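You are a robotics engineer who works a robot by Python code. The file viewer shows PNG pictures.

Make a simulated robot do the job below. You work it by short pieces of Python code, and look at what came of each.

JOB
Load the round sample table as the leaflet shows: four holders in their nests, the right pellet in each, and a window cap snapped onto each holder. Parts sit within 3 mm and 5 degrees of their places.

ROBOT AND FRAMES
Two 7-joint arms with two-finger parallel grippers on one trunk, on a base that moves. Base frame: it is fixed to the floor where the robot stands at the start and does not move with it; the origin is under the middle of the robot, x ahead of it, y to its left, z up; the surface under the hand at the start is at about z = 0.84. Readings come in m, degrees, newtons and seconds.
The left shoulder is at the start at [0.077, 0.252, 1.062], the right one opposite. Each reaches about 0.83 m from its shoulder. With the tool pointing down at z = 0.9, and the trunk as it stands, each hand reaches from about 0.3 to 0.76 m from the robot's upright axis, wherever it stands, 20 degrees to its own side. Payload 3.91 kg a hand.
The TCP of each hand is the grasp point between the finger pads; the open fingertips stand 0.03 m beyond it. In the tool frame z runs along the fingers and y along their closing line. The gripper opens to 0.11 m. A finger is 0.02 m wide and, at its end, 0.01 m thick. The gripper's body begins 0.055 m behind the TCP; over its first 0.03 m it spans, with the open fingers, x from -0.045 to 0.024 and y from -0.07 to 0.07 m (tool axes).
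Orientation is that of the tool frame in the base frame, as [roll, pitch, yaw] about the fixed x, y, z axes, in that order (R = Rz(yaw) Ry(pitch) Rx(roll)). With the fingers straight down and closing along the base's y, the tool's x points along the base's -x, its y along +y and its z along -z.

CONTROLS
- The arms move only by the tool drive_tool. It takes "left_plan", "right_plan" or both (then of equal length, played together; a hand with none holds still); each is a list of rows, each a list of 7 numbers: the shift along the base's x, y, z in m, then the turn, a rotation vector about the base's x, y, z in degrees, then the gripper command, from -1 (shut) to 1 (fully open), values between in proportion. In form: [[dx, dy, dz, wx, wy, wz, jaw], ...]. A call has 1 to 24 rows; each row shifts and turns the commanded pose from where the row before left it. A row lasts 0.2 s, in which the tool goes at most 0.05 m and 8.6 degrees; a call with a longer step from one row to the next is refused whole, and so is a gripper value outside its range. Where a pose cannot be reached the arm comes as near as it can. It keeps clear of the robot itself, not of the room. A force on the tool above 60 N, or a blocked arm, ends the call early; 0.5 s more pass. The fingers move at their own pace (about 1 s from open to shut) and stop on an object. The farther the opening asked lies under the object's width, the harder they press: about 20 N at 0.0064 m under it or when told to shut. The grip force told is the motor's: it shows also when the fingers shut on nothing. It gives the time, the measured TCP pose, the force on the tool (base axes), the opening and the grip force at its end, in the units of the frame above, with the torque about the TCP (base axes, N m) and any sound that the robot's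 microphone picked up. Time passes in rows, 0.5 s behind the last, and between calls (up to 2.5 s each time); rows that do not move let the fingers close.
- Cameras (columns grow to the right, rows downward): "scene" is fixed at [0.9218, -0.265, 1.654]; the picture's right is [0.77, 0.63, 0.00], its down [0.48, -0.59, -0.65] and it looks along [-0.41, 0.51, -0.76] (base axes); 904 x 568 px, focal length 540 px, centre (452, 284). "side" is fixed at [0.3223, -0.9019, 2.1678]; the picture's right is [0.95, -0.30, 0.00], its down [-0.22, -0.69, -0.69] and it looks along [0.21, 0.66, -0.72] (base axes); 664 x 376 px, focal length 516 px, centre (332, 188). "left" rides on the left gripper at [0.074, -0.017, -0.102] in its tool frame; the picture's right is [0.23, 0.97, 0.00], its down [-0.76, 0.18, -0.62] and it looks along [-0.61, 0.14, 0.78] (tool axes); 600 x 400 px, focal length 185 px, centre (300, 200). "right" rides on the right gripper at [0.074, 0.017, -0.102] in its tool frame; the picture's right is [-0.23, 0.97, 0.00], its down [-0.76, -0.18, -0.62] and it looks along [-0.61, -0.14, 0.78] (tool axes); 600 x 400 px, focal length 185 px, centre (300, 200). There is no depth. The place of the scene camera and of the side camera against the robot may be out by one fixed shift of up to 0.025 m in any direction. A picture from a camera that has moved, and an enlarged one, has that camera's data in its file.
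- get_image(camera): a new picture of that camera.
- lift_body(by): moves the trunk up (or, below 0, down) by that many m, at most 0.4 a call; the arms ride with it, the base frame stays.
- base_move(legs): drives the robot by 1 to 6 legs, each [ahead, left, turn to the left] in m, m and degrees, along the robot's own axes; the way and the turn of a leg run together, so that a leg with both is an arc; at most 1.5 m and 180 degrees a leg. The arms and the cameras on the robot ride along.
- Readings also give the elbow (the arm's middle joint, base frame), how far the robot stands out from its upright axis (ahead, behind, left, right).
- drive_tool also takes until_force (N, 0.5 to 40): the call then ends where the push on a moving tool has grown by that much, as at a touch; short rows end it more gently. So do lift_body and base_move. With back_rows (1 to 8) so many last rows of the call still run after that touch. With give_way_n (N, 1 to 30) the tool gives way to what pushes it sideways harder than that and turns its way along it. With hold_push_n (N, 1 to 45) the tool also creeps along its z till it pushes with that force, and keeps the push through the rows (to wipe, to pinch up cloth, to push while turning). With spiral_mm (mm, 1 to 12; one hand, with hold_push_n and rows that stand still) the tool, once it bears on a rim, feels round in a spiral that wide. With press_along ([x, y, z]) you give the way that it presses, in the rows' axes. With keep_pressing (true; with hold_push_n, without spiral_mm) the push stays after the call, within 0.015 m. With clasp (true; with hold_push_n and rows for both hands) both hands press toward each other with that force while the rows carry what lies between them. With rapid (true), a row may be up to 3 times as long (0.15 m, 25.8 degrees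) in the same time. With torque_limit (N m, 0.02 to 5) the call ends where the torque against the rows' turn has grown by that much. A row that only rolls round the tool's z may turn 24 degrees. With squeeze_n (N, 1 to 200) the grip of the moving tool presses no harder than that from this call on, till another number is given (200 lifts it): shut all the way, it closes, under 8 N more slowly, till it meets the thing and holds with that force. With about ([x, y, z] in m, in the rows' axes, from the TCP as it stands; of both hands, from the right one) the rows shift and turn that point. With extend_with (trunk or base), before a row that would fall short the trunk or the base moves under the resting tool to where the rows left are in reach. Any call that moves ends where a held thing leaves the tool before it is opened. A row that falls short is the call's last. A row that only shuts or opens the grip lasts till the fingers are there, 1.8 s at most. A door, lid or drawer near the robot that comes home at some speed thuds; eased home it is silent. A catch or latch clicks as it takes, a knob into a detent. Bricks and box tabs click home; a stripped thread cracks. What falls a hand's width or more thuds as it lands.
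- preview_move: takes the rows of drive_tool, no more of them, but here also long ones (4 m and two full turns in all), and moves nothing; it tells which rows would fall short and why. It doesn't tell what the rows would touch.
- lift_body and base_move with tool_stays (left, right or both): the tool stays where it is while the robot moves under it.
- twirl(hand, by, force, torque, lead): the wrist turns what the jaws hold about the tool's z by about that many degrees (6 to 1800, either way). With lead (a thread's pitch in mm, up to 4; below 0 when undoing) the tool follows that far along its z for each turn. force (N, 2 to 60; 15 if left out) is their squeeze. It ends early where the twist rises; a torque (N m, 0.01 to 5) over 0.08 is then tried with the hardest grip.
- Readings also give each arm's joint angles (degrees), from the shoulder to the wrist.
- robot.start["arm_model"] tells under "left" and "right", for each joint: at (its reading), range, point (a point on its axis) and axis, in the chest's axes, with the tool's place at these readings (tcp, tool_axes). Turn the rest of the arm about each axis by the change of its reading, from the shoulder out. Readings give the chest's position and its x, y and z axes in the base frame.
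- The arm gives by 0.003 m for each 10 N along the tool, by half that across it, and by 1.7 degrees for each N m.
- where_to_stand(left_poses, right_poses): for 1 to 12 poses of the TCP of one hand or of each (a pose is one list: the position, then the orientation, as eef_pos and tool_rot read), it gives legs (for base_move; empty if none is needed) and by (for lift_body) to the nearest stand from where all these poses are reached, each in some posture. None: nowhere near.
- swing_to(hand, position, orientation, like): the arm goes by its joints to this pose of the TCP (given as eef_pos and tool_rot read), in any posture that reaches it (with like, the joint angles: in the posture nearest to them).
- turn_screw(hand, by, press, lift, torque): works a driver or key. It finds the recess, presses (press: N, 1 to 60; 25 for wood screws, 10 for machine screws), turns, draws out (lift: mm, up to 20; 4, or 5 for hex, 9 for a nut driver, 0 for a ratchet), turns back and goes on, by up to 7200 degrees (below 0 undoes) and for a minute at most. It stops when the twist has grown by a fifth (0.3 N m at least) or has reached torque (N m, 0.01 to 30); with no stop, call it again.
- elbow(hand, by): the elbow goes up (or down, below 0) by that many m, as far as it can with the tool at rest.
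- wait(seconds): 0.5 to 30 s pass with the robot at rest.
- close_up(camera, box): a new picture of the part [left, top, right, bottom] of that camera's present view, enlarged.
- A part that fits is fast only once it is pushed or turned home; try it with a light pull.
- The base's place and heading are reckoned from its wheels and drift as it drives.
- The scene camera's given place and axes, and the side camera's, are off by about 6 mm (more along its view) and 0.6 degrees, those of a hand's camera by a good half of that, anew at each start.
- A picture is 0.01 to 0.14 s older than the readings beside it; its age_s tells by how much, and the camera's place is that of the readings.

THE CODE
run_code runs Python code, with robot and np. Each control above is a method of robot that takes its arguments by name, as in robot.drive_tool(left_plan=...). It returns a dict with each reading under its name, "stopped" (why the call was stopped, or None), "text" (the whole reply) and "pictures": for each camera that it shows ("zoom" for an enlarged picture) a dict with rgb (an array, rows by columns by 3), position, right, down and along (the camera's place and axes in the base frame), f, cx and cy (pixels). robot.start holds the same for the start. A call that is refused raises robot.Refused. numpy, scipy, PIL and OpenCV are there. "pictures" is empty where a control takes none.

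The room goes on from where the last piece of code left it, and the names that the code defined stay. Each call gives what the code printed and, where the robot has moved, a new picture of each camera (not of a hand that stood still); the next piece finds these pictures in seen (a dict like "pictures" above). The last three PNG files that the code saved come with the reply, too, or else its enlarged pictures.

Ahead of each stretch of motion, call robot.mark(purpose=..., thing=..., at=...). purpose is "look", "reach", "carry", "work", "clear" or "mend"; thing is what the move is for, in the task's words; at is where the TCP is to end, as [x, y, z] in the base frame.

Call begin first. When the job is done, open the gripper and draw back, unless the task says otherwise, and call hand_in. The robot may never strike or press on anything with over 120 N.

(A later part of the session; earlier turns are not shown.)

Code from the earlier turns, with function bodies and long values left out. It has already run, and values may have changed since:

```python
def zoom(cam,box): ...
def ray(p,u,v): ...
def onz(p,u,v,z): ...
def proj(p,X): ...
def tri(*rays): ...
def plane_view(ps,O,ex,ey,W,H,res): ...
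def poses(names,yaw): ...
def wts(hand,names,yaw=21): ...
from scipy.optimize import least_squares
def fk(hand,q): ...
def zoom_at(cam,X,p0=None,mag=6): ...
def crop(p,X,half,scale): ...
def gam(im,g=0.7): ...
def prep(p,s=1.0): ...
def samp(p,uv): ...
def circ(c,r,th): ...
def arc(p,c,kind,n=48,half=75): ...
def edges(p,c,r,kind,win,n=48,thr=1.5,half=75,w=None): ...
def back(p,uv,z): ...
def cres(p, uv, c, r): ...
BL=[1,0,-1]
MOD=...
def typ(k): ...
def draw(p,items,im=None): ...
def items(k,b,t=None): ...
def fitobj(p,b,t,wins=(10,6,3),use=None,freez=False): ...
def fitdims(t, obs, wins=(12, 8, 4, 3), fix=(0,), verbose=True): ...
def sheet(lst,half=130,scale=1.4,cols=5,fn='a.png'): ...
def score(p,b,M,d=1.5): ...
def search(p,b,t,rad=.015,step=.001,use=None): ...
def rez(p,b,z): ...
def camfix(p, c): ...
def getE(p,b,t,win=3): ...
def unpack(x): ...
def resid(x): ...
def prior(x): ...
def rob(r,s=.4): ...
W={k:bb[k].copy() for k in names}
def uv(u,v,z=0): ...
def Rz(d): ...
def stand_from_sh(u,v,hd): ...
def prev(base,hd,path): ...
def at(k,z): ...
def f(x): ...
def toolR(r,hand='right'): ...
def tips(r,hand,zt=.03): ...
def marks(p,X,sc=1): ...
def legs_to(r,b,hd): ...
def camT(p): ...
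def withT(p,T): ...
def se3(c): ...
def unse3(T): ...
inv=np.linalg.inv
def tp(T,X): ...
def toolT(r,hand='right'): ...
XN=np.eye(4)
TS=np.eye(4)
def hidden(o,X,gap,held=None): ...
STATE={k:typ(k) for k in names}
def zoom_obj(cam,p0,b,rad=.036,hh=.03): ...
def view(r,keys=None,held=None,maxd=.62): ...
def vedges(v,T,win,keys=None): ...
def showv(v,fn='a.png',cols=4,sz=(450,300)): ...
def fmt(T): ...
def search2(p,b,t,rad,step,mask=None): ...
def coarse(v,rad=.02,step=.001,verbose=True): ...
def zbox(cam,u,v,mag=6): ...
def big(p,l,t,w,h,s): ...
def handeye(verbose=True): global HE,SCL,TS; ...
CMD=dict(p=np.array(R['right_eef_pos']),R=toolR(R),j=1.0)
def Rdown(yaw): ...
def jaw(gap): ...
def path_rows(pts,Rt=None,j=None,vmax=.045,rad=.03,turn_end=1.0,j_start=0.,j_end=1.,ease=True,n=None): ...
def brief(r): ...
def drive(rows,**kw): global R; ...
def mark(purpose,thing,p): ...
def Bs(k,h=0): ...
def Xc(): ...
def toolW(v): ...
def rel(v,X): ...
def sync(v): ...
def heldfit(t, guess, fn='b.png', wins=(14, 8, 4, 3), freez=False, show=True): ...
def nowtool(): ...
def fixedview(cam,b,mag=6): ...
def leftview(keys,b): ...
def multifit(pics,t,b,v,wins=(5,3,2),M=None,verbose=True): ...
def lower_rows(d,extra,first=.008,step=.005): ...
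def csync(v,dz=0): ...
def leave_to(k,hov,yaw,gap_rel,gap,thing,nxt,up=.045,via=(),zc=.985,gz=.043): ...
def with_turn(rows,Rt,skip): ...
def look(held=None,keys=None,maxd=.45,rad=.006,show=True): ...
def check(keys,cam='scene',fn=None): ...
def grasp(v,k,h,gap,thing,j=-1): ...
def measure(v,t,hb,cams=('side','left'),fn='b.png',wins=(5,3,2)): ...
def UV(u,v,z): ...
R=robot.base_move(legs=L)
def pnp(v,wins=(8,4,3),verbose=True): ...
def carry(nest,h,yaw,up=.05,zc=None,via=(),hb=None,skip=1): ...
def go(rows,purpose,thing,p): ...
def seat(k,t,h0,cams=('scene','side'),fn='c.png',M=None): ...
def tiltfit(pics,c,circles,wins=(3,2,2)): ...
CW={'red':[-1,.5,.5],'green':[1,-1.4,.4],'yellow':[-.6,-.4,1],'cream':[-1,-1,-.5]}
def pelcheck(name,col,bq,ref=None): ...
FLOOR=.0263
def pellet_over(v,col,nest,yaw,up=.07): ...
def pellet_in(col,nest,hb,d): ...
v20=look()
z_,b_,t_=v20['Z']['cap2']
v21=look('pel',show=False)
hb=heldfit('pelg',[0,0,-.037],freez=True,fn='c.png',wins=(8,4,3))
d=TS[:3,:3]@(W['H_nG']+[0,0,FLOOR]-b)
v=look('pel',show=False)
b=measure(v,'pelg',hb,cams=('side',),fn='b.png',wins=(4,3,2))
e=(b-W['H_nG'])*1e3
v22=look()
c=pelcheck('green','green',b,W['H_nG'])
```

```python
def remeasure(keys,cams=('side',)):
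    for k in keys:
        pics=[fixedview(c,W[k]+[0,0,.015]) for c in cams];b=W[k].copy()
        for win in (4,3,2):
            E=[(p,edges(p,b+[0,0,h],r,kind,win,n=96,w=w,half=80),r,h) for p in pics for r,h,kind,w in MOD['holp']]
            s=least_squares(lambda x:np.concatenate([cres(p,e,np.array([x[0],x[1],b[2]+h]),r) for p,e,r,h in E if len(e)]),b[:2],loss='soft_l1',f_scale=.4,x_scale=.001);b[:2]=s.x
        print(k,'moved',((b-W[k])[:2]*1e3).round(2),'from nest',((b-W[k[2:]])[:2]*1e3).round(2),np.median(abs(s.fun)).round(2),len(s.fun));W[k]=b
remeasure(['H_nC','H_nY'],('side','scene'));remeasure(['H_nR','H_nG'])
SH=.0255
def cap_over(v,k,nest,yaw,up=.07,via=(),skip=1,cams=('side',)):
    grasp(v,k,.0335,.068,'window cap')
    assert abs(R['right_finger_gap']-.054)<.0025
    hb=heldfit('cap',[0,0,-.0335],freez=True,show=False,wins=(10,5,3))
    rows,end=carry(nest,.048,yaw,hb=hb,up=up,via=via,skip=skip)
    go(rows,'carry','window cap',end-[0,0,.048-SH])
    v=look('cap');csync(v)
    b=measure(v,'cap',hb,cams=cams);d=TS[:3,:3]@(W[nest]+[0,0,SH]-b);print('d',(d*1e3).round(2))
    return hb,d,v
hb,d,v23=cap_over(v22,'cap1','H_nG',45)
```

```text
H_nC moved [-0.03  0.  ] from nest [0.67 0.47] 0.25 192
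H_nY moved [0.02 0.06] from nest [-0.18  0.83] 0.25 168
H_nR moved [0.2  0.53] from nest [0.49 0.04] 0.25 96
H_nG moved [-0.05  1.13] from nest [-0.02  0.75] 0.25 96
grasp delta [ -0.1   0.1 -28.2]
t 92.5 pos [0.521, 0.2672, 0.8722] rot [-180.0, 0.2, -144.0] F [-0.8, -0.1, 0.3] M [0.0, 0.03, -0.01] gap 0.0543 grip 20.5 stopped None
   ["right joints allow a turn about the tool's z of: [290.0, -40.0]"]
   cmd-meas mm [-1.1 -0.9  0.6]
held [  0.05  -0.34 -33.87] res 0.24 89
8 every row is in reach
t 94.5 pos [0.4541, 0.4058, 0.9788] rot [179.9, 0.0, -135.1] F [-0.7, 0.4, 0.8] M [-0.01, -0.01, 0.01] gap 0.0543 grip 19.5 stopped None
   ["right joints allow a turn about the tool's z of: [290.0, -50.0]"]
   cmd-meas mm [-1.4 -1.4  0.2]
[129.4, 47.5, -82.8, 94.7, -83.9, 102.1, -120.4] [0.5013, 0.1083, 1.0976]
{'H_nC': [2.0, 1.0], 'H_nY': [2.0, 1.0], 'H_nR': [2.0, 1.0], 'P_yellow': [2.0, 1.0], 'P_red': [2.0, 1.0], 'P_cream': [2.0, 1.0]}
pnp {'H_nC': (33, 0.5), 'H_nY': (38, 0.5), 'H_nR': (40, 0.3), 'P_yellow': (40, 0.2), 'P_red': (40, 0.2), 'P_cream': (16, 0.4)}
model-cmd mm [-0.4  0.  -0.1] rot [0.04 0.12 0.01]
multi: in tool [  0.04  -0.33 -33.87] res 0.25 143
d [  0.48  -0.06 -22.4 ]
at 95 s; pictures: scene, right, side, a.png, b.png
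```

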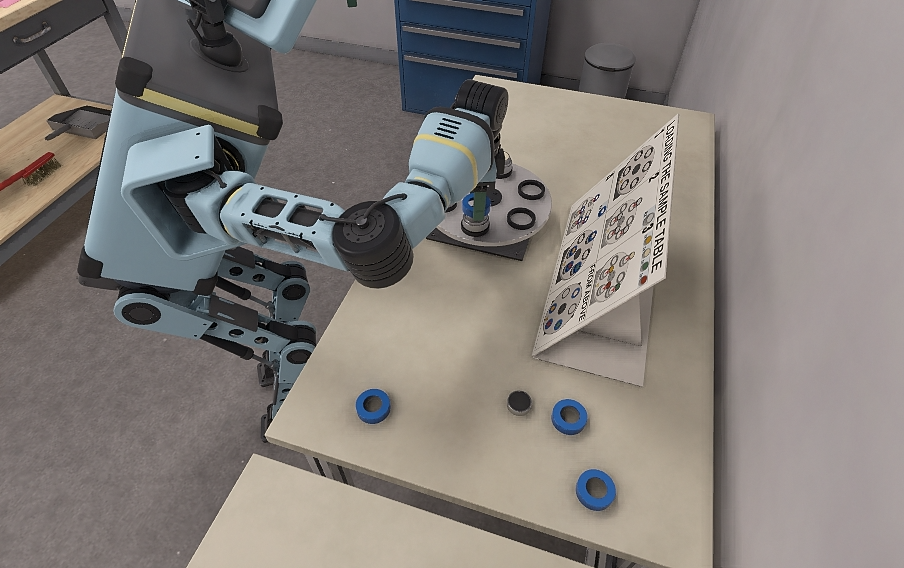

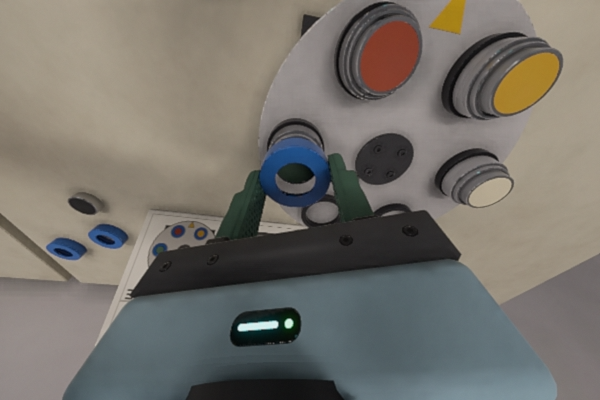

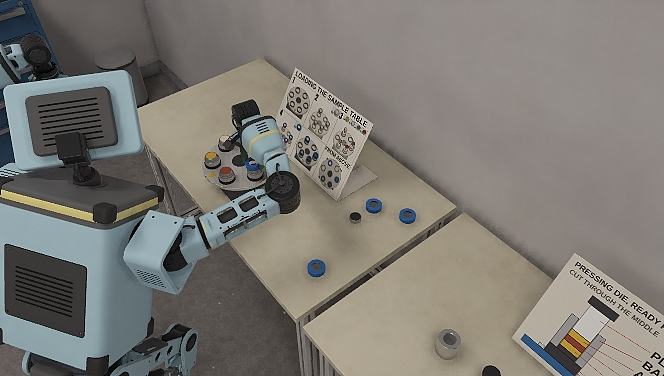

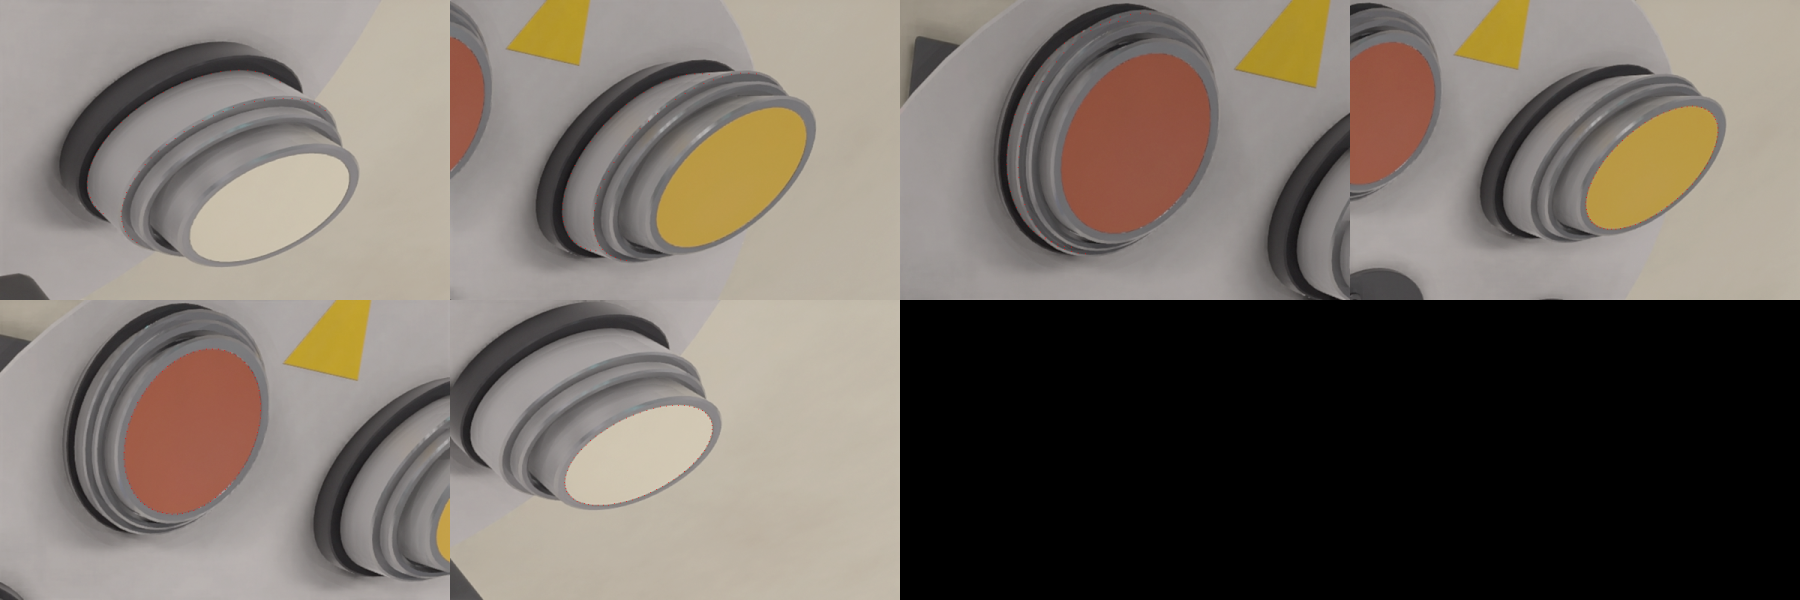

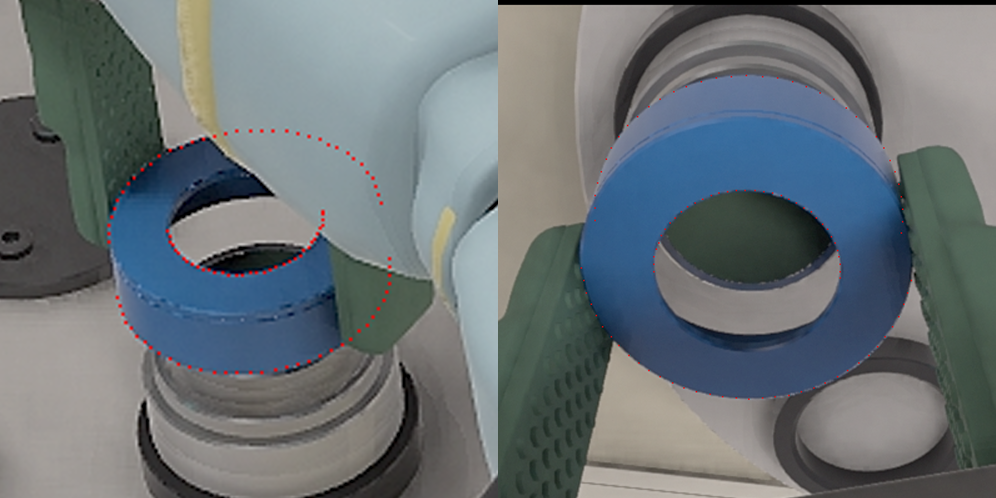

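```python
mark('carry','window cap',CMD['p']+d)
drive(lower_rows(d,.001,first=.007,step=.004),until_force=6)
v=look('cap',show=False);b=measure(v,'cap',hb,cams=('side','scene'),fn='b.png');print('on holder',((b-W['H_nG'])*1e3).round(2))
```

```text
t 96.1 pos [0.4537, 0.4065, 0.9575] rot [180.0, 0.1, -135.1] F [-0.2, 0.3, 5.0] M [0.0, -0.03, 0.01] gap 0.0543 grip 20.0 stopped None
   ["right joints allow a turn about the tool's z of: [290.0, -50.0]", 'heard: snap']
   cmd-meas mm [-0.9 -2.1 -2. ]
{'H_nC': [2.0, 1.0], 'H_nY': [2.0, 1.0], 'H_nR': [2.0, 1.0], 'P_yellow': [2.0, 1.0], 'P_red': [2.0, 1.0], 'P_cream': [2.0, 1.0]}
pnp {'H_nC': (23, 0.5), 'H_nY': (36, 0.5), 'H_nR': (40, 0.3), 'P_yellow': (34, 0.2), 'P_red': (40, 0.2), 'P_cream': (10, 0.2)}
multi: in tool [  0.06  -0.35 -33.95] res 0.24 177
on holder [-0.05 -0.09 26.14]
at 96 s; pictures: scene, right, side, b.png
```

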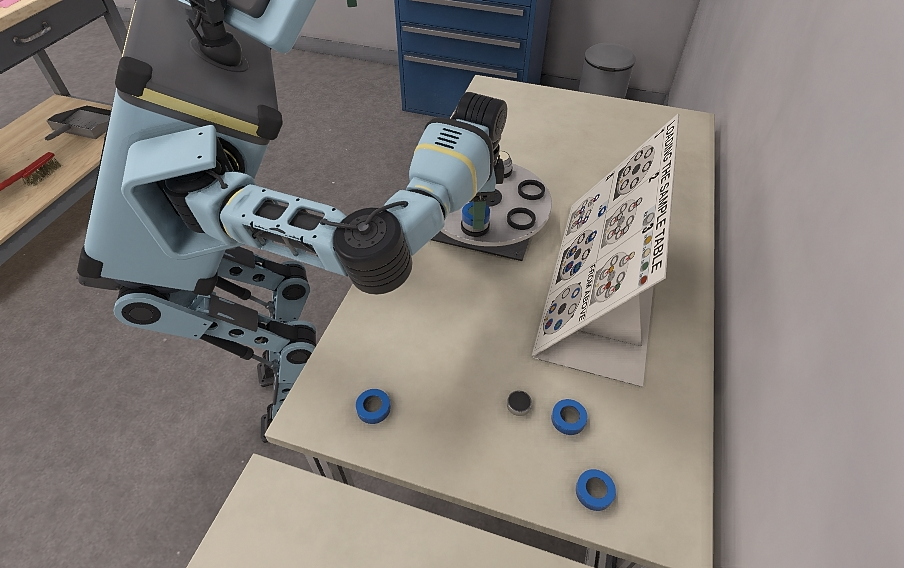

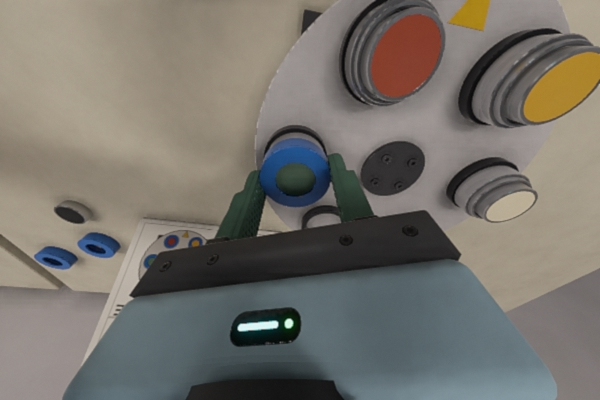

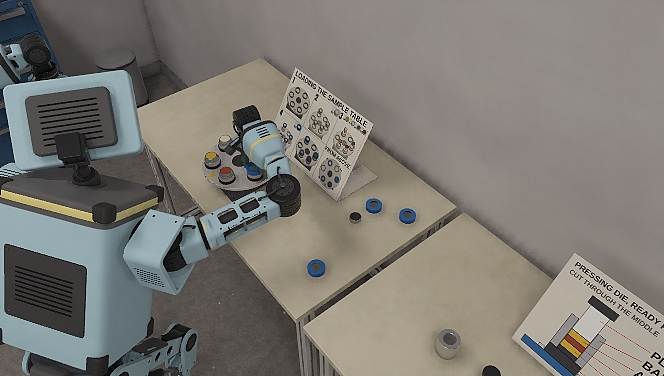

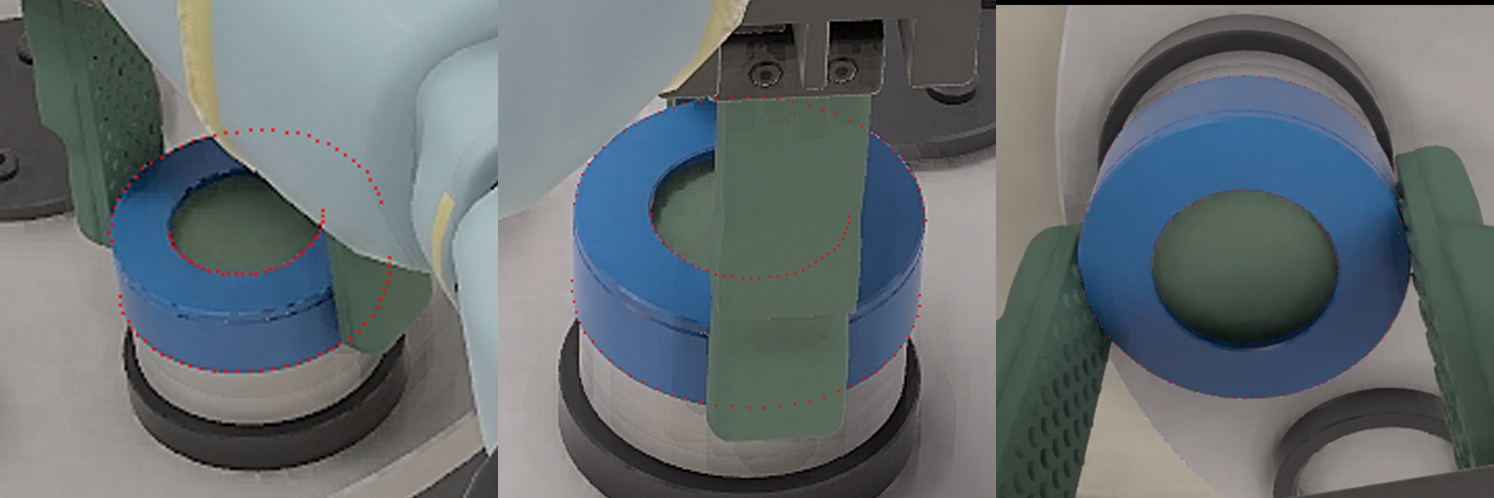

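```python
def holder_z(nest,v,cams=('side','scene'),h0=0.):
    M=[[.026,.0098,'near',[-1,-1,-1]]];b=W[nest]+[0,0,h0];out=[]
    for c in cams:
        p=fixedview(c,W[nest]+[0,0,.02]);out.append(p)
    return out
def zrow(dz): return [0,0,float(dz),0,0,0,CMD['j']]
mark('work','window cap',CMD['p']+[0,0,-.001])
drive([zrow(-.002),zrow(-.0015),zrow(0)])
v=look('cap',show=False);b=measure(v,'cap',hb,cams=('side','scene'),fn='a.png');print('pressed',((b-W['H_nG'])*1e3).round(2))
drive([zrow(.0045),zrow(.004),zrow(0)])
v=look('cap',show=False);b=measure(v,'cap',hb,cams=('side','scene'),fn='b.png');print('pulled',((b-W['H_nG'])*1e3).round(2))
```

```text
t 96.8 pos [0.4536, 0.4064, 0.9575] rot [179.9, 0.2, -135.2] F [-0.2, -0.2, 10.1] M [-0.06, -0.02, 0.04] gap 0.0543 grip 20.2 stopped None
   ["right joints allow a turn about the tool's z of: [290.0, -50.0]"]
   cmd-meas mm [-0.8 -2.  -5.5]
{'H_nC': [2.0, 1.0], 'H_nY': [2.0, 1.0], 'H_nR': [2.0, 1.0], 'P_yellow': [2.0, 1.0], 'P_red': [2.0, 1.0], 'P_cream': [2.0, 0.0]}
pnp {'H_nC': (23, 0.3), 'H_nY': (37, 0.5), 'H_nR': (39, 0.3), 'P_yellow': (34, 0.2), 'P_red': (40, 0.3), 'P_cream': (10, 0.2)}
multi: in tool [ 2.000e-02 -3.600e-01 -3.395e+01] res 0.25 175
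pressed [-0.08 -0.11 26.1 ]
t 97.6 pos [0.4542, 0.406, 0.9587] rot [-179.9, -0.1, -135.1] F [-0.4, -0.5, -2.2] M [0.01, 0.01, 0.01] gap 0.0543 grip 19.8 stopped None
   ["right joints allow a turn about the tool's z of: [290.0, -50.0]"]
   cmd-meas mm [-1.4 -1.6  1.8]
{'H_nC': [1.0, -0.0], 'H_nY': [1.0, -1.0], 'H_nR': [0.0, 0.0], 'P_yellow': [1.0, -1.0], 'P_red': [0.0, 0.0], 'P_cream': [1.0, -1.0]}
pnp {'H_nC': (24, 0.5), 'H_nY': (37, 0.5), 'H_nR': (39, 0.3), 'P_yellow': (37, 0.2), 'P_red': (40, 0.2), 'P_cream': (10, 0.3)}
multi: in tool [  0.12  -0.36 -34.  ] res 0.24 176
pulled [ 0.17 -0.18 28.03]
at 98 s; pictures: scene, side, a.png, b.png
```

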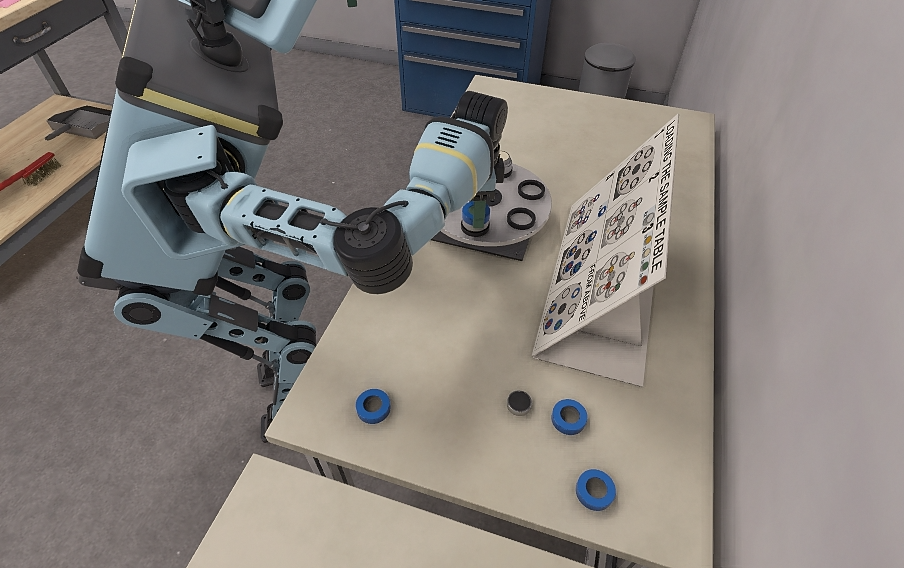

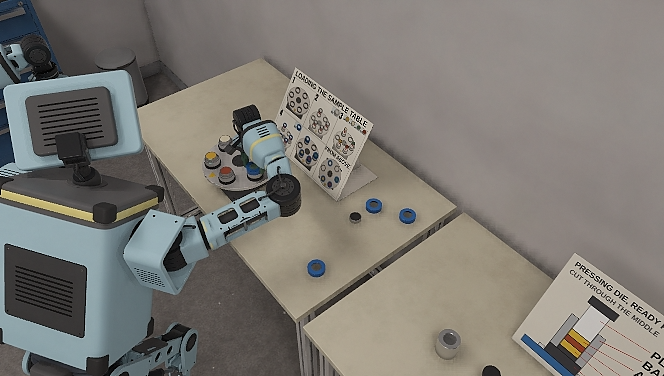

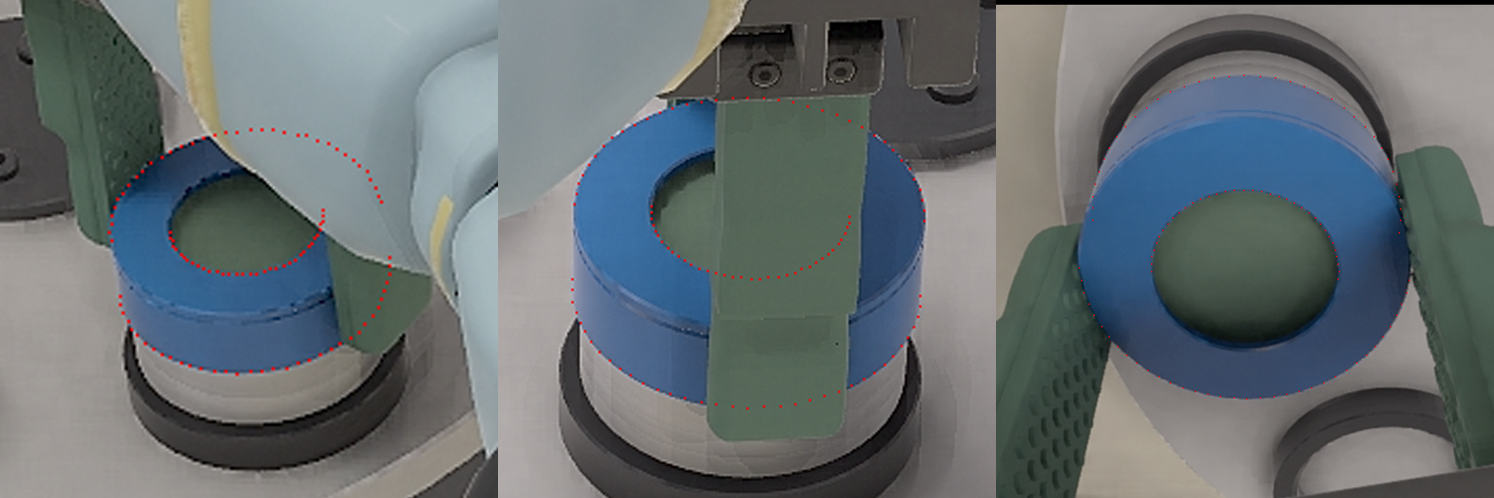

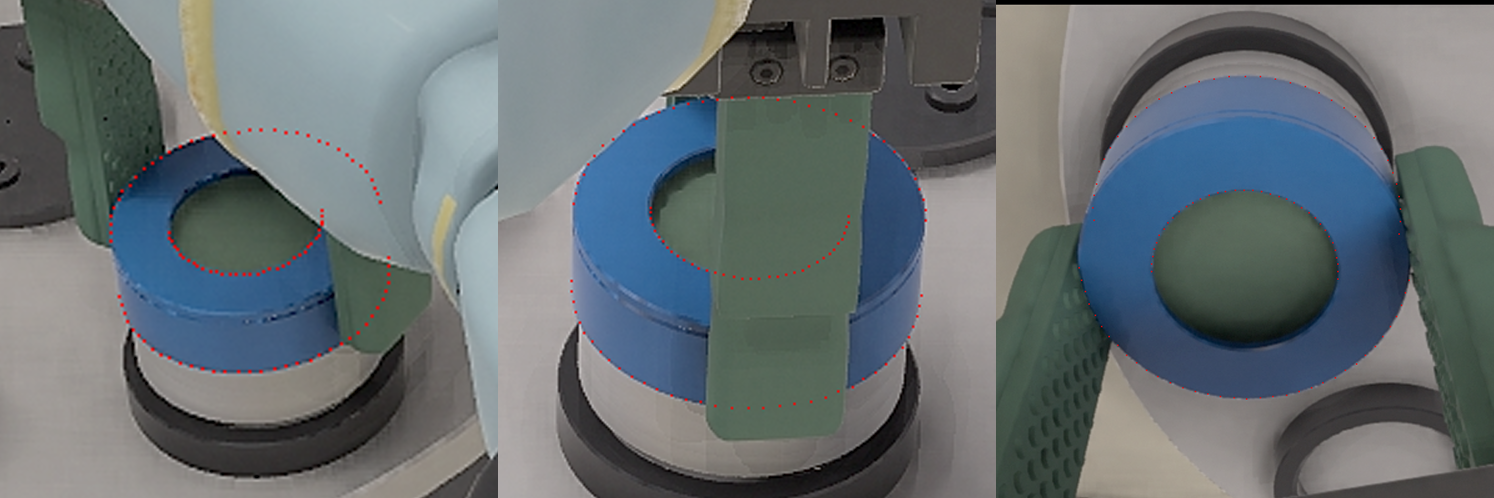

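```python
SH=.0261
mark('work','window cap',CMD['p']+[0,0,-.002])
drive([zrow(-.0032)])
v=look('cap',show=False);b=measure(v,'cap',hb,cams=('side','scene'),fn='b.png');e=(b-W['H_nG'])*1e3;print('set back',e.round(2));assert e[2]<26.8
csync(v,-.0005)
STATE['H_nG']=None;STATE['P_green']=None
rows=leave_to('cap2',.062,22,.07,.074,'window cap','window cap',up=.04,zc=.997,gz=.0335)
v24=look();csync(v24)
b,_=seat('H_nG','cap',SH);W['C_nG']=b;STATE['C_nG']='cap'
remeasure(['H_nC','H_nY','H_nR'],('side','scene'))
```

```text
t 98.1 pos [0.4537, 0.4053, 0.9575] rot [-179.9, -0.1, -135.1] F [0.1, -1.2, -0.2] M [-0.05, -0.01, 0.0] gap 0.0543 grip 20.3 stopped None
   ["right joints allow a turn about the tool's z of: [290.0, -50.0]"]
   cmd-meas mm [-0.9 -0.9 -0.2]
{'H_nC': [4.0, 2.0], 'H_nY': [4.0, 2.0], 'H_nR': [4.0, 1.0], 'P_yellow': [4.0, 2.0], 'P_red': [4.0, 1.0], 'P_cream': [4.0, 1.0]}
pnp {'H_nC': (23, 0.3), 'H_nY': (38, 0.5), 'H_nR': (40, 0.5), 'P_yellow': (34, 0.2), 'P_red': (40, 0.2), 'P_cream': (8, 0.2)}
multi: in tool [  0.15  -0.38 -34.13] res 0.25 176
set back [-0.47 -0.64 26.15]
model-cmd mm [-0.6 -0.7  0.1] rot [0.01 0.08 0.01]
t 98.7 pos [0.4537, 0.4054, 0.9576] rot [-179.9, -0.1, -135.1] F [0.6, -0.1, 0.6] M [0.0, -0.02, 0.0] gap 0.0699 grip 0.0 stopped None
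   ["right joints allow a turn about the tool's z of: [290.0, -50.0]"]
   cmd-meas mm [-1.5 -1.7 -0.7]
12 every row is in reach
t 101.7 pos [0.565, 0.0073, 0.9021] rot [-179.8, 0.1, -158.0] F [-0.4, 0.8, 0.0] M [0.04, 0.0, 0.03] gap 0.0738 grip 0.0 stopped None
   ["right joints allow a turn about the tool's z of: [310.0, -20.0]"]
   cmd-meas mm [-1.2 -1.3 -0.9]
[128.9, 114.1, -88.7, 116.2, -89.4, 97.8, -143.6] [0.3781, -0.2346, 1.0521]
{'cap2': [2.0, 1.0]}
pnp {'cap2': (58, 0.2)}
model-cmd mm [ 0.9 -0.   0.9] rot [-0.11 -0.1   0.04]
H_nG cap [-0.46 -0.66 26.26] 0.25 192
H_nC moved [0.01 0.  ] from nest [0.67 0.47] 0.25 192
H_nY moved [ 0.06 -0.01] from nest [-0.11  0.82] 0.24 189
H_nR moved [0.03 0.03] from nest [0.52 0.07] 0.25 191
at 102 s; pictures: scene, right, side, b.png, a.png, c.png
```

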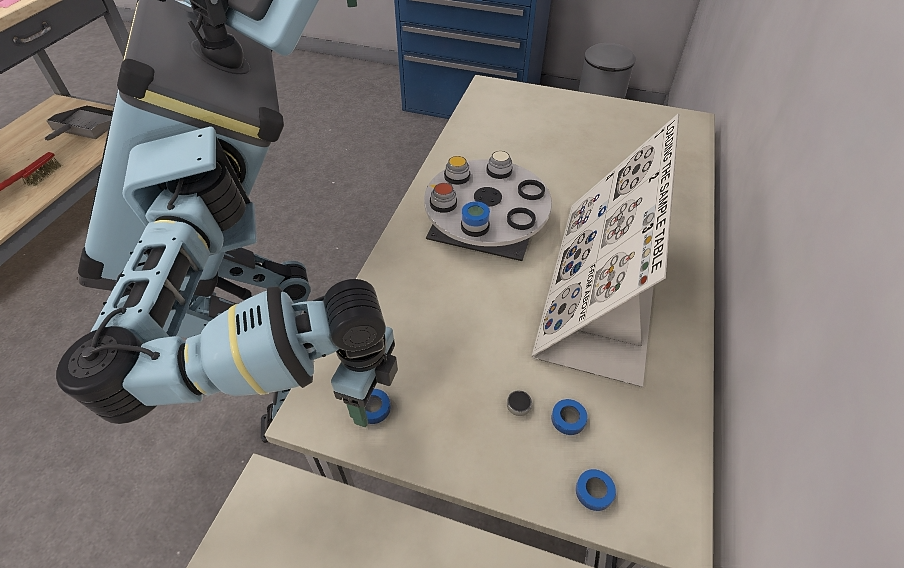

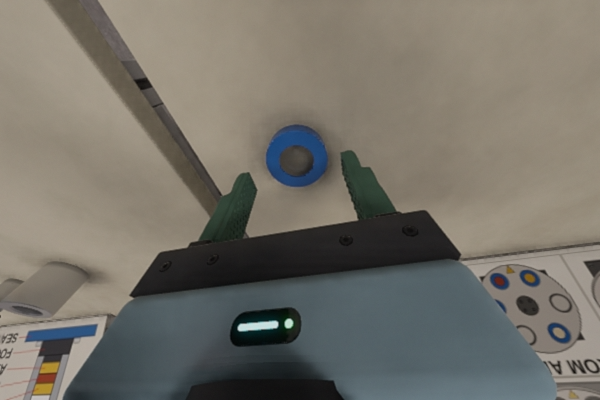

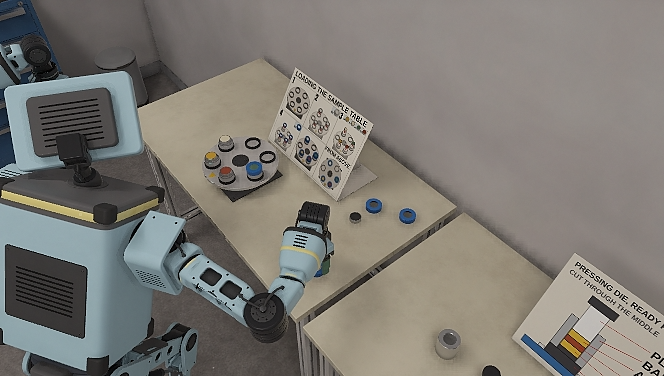

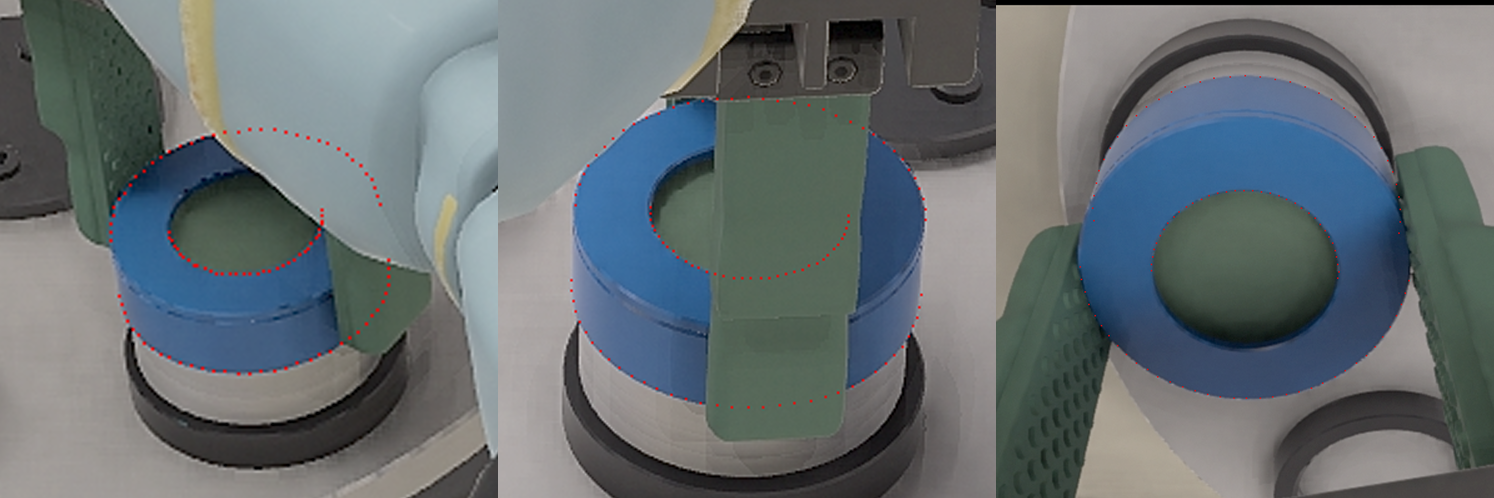

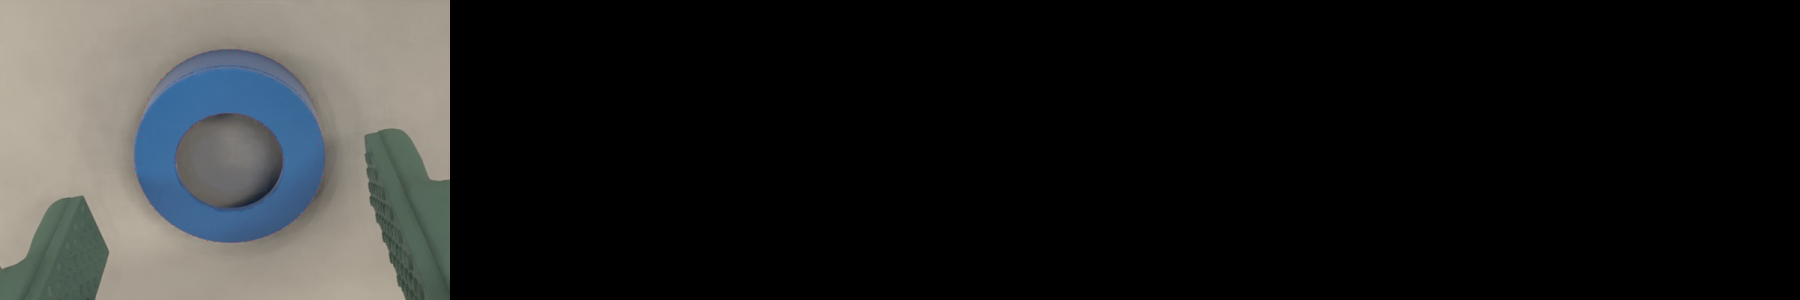

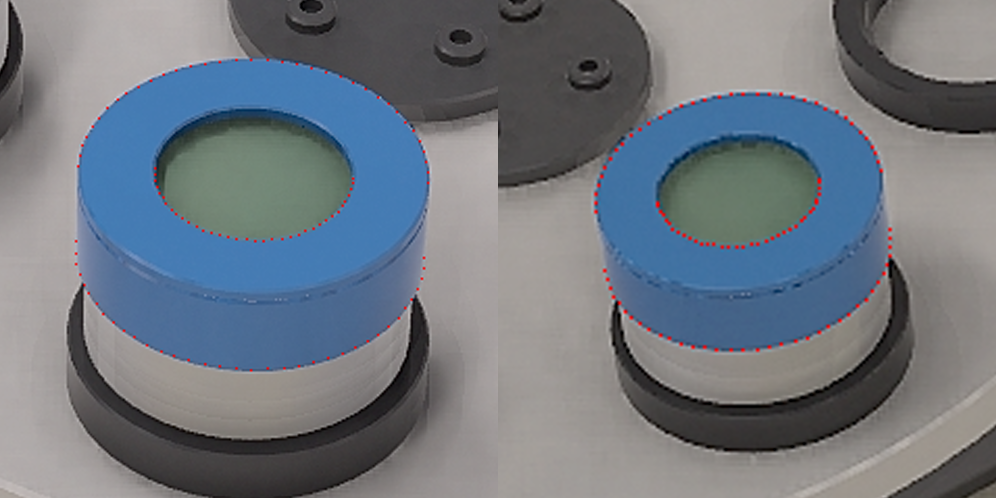

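```python
hb,d,v25=cap_over(v24,'cap2','H_nR',45,up=.06)
```

```text
grasp delta [ -0.9   0.  -29.4]
t 103.7 pos [0.5651, 0.0084, 0.8734] rot [-179.7, 0.0, -158.0] F [-1.0, -0.3, -0.7] M [0.02, -0.04, 0.02] gap 0.0539 grip 19.8 stopped None
   ["right joints allow a turn about the tool's z of: [310.0, -20.0]"]
   cmd-meas mm [-1.3 -2.4 -0.7]
held [ -0.33  -0.31 -33.82] res 0.25 89
14 every row is in reach
t 106.9 pos [0.3593, 0.4182, 0.9771] rot [-179.7, 0.0, -134.9] F [0.2, -0.6, 0.0] M [0.07, 0.0, -0.02] gap 0.0539 grip 19.4 stopped None
   ["right joints allow a turn about the tool's z of: [280.0, -60.0]"]
   cmd-meas mm [-1.2 -2.3  1.8]
[128.4, 40.3, -80.5, 103.9, -82.0, 102.3, -103.9] [0.4882, 0.1479, 1.0999]
{'H_nY': [2.0, -1.0], 'P_yellow': [2.0, -1.0]}
pnp {'H_nY': (32, 0.6), 'P_yellow': (40, 0.2)}
model-cmd mm [-0.9  1.4 -0.5] rot [-0.23 -0.24  0.13]
multi: in tool [ -0.32  -0.24 -33.78] res 0.25 145
d [  0.79  -1.27 -21.48]
at 107 s; pictures: scene, right, side, a.png, b.png
```

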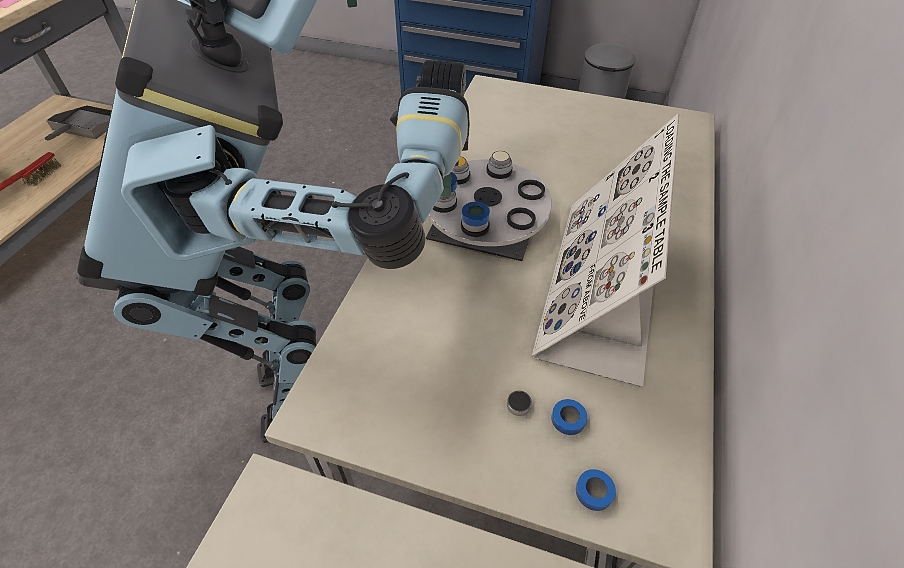

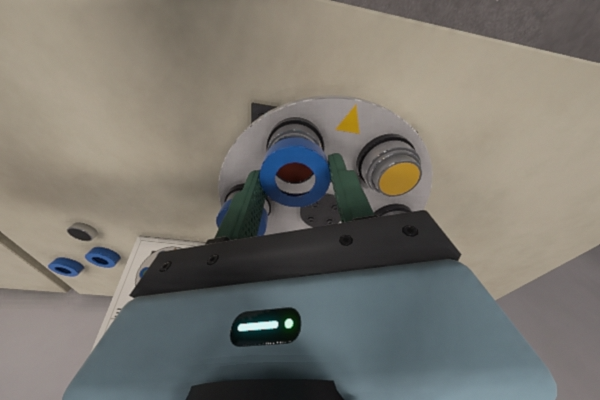

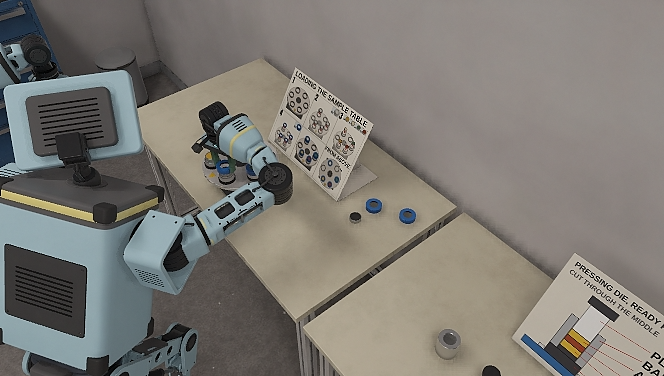

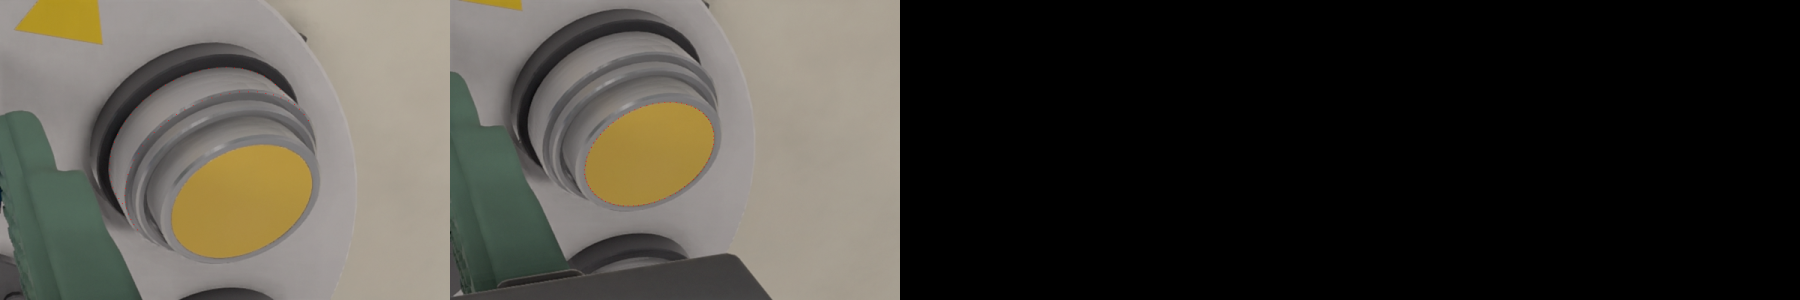

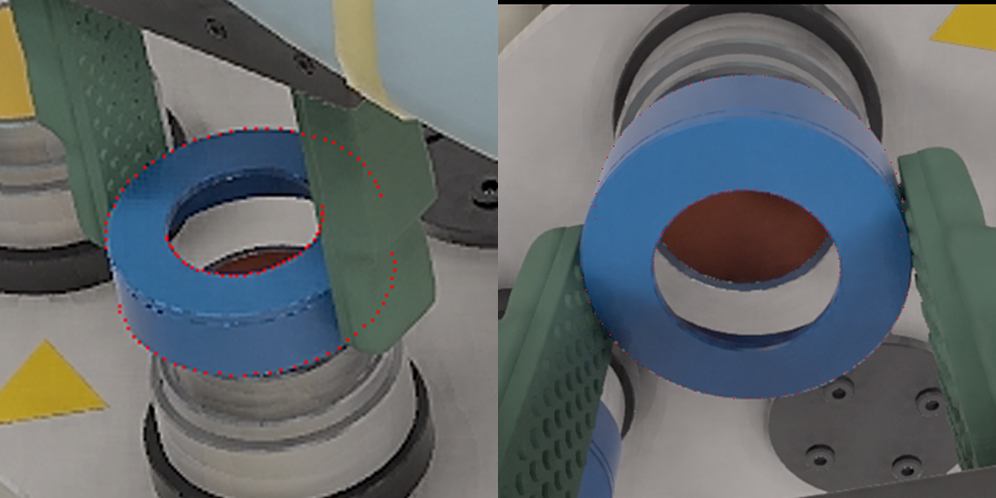

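```python
def refine_with(v,nest,hb,cams=('side',)):
    v['Z'][nest]=(zoom_obj('right',withT(v['p0'],v['T']),W[nest]),W[nest].copy(),'holp');pnp(v,(4,3))
    b=measure(v,'cap',hb,cams=cams);d=TS[:3,:3]@(W[nest]+[0,0,SH]-b);print('d',(d*1e3).round(2));return d
d=refine_with(v25,'H_nR',hb)
def cap_press(nest,hb,d,cams=('side',)):
    assert np.linalg.norm(d[:2])<.004
    mark('work','window cap',CMD['p']+d)
    drive(lower_rows(d,.004,first=.007,step=.004),until_force=14)
    v=look('cap',show=False);b=measure(v,'cap',hb,cams=cams,fn='a.png');e=(b-W[nest])*1e3;print('on holder',e.round(2));return e,v
e,v=cap_press('H_nR',hb,d)
```

```text
pnp {'H_nY': (34, 0.5), 'P_yellow': (40, 0.3), 'H_nR': (18, 0.3)}
multi: in tool [ -0.33  -0.24 -33.76] res 0.25 145
d [  0.77  -1.44 -21.29]
t 108.7 pos [0.3597, 0.4164, 0.9563] rot [-179.8, 0.3, -134.9] F [0.5, 0.0, 8.4] M [-0.03, 0.0, 0.02] gap 0.0539 grip 20.4 stopped None
   ["right joints allow a turn about the tool's z of: [280.0, -60.0]", 'heard: snap']
   cmd-meas mm [-1.8 -0.6 -3.1]
{'H_nY': [2.0, 0.0], 'P_yellow': [2.0, 0.0]}
pnp {'H_nY': (32, 0.4), 'P_yellow': (25, 0.3)}
multi: in tool [ -0.36  -0.26 -33.75] res 0.25 143
on holder [-0.2  -0.3  26.42]
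at 109 s; pictures: scene, right, side, b.png, a.png
```

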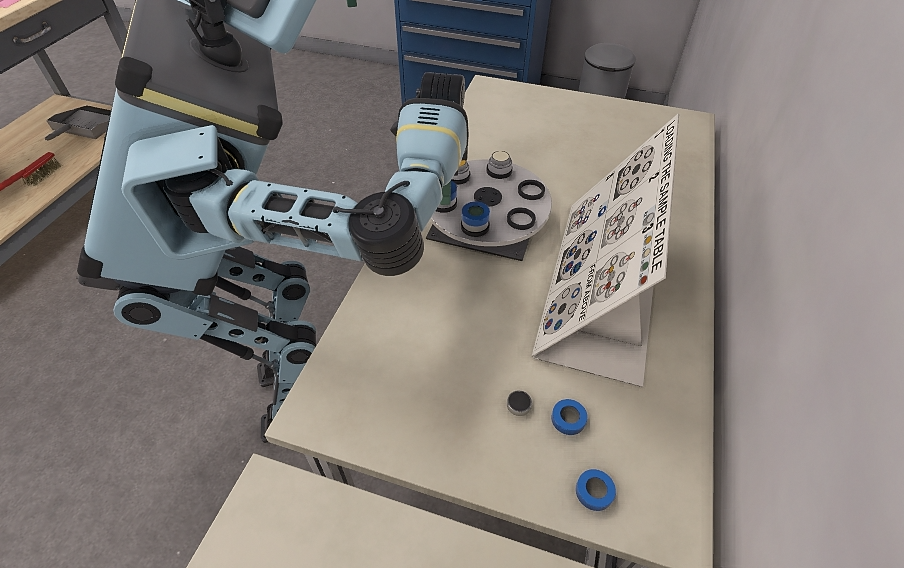

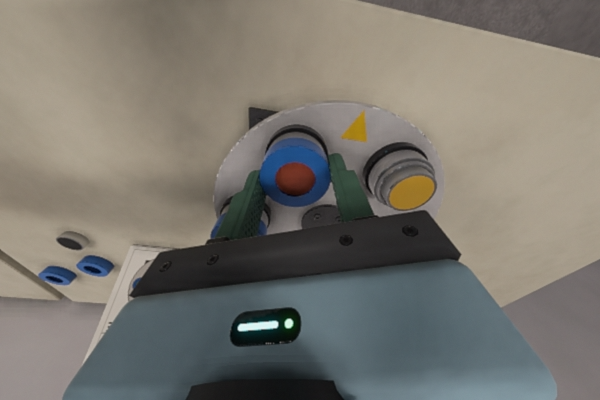

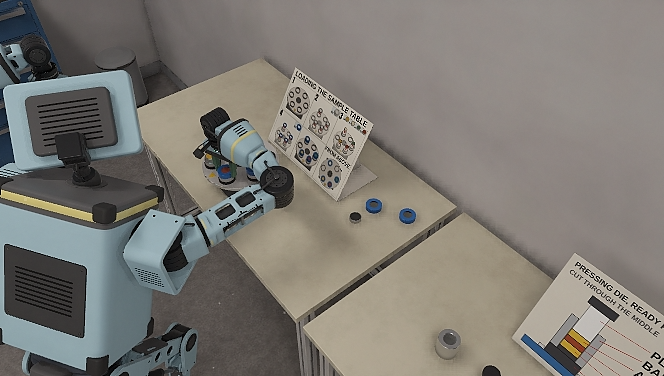

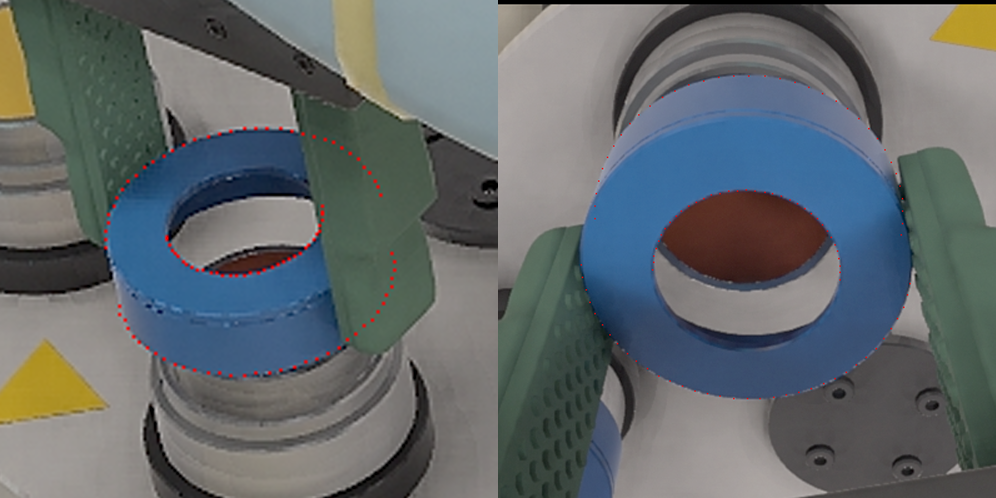

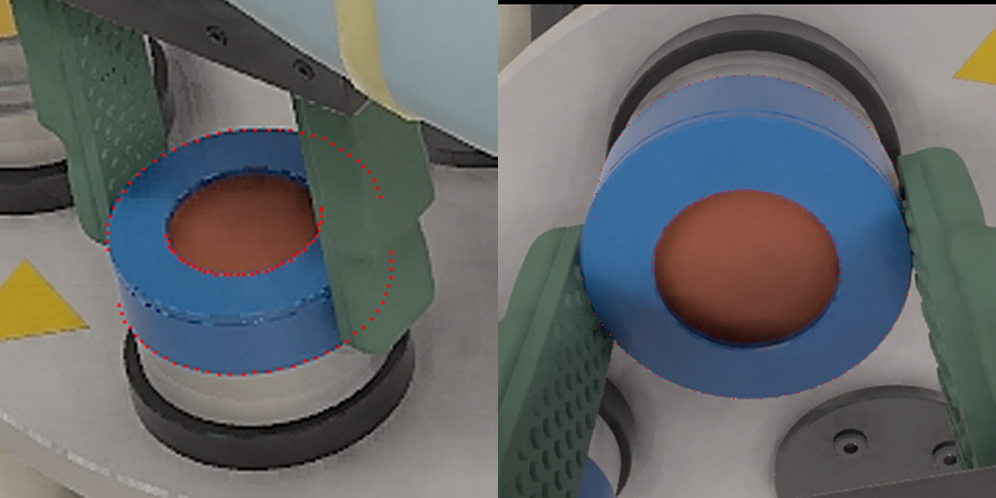

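```python
def holder_rise(nest,bcap,cam='side'):
    p=fixedview(cam,W[nest]+[0,0,.02]);best=[]
    for dz in np.arange(-.001,.006,.0001):
        c=np.array([bcap[0],bcap[1],W[nest][2]+.0098+dz]);th=arc(p,c,'near',40,35);X=circ(c,.026,th)
        best.append(((samp(p,proj(p,X+[0,0,.0006]))-samp(p,proj(p,X-[0,0,.0006]))).mean(),dz))
    return round(max(best)[1]*1e3,1)
def pull_test(nest,hb,lift,cams=('side',)):
    mark('work','window cap',CMD['p']+[0,0,lift])
    drive([zrow(lift/2),zrow(lift/2),zrow(0)])
    v=look('cap',show=False);b=measure(v,'cap',hb,cams=cams,fn='b.png');up=b[2]-W[nest][2]-SH
    hr=holder_rise(nest,b);print('cap up',round(up*1e3,1),'holder up',hr);return up,hr
def set_back(nest,hb,up,cams=('side',)):
    mark('work','window cap',CMD['p']-[0,0,up])
    drive([zrow(-up-.0012)])
    v=look('cap',show=False);b=measure(v,'cap',hb,cams=cams,fn='c.png');e=(b-W[nest])*1e3;print('set back',e.round(2),'holder up',holder_rise(nest,b));assert e[2]<26.9
    csync(v,-.0005);STATE[nest]=None;W['C'+nest[1:]]=b;STATE['C'+nest[1:]]='cap'
up,hr=pull_test('H_nR',hb,.0075)
assert up>.001 and abs(up*1e3-hr)<.8
set_back('H_nR',hb,up);STATE['P_red']=None
```

```text
t 109.5 pos [0.3592, 0.4175, 0.9604] rot [-179.7, 0.1, -135.0] F [-0.1, -0.1, -1.7] M [0.01, -0.02, 0.02] gap 0.0539 grip 20.0 stopped None
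   ["right joints allow a turn about the tool's z of: [280.0, -60.0]"]
   cmd-meas mm [-1.3 -1.7  0.3]
{'H_nY': [3.0, 0.0], 'P_yellow': [3.0, 0.0]}
pnp {'H_nY': (31, 0.4), 'P_yellow': (29, 0.3)}
multi: in tool [ -0.3   -0.25 -33.81] res 0.24 144
cap up 3.6 holder up 3.4
t 109.9 pos [0.359, 0.4168, 0.9571] rot [-179.7, 0.1, -134.9] F [-0.1, 0.3, 2.5] M [0.0, 0.01, 0.0] gap 0.0539 grip 20.2 stopped None
   ["right joints allow a turn about the tool's z of: [280.0, -60.0]"]
   cmd-meas mm [-1.1 -1.  -1.3]
{'H_nY': [2.0, 1.0], 'P_yellow': [1.0, 0.0]}
pnp {'H_nY': (30, 0.4), 'P_yellow': (25, 0.3)}
multi: in tool [ -0.33  -0.23 -33.79] res 0.25 142
set back [-0.14 -0.32 26.62] holder up 0.3
model-cmd mm [-0.1 -0.1  1.7] rot [-0.26 -0.27  0.17]
at 110 s; pictures: scene, side, b.png, c.png
```

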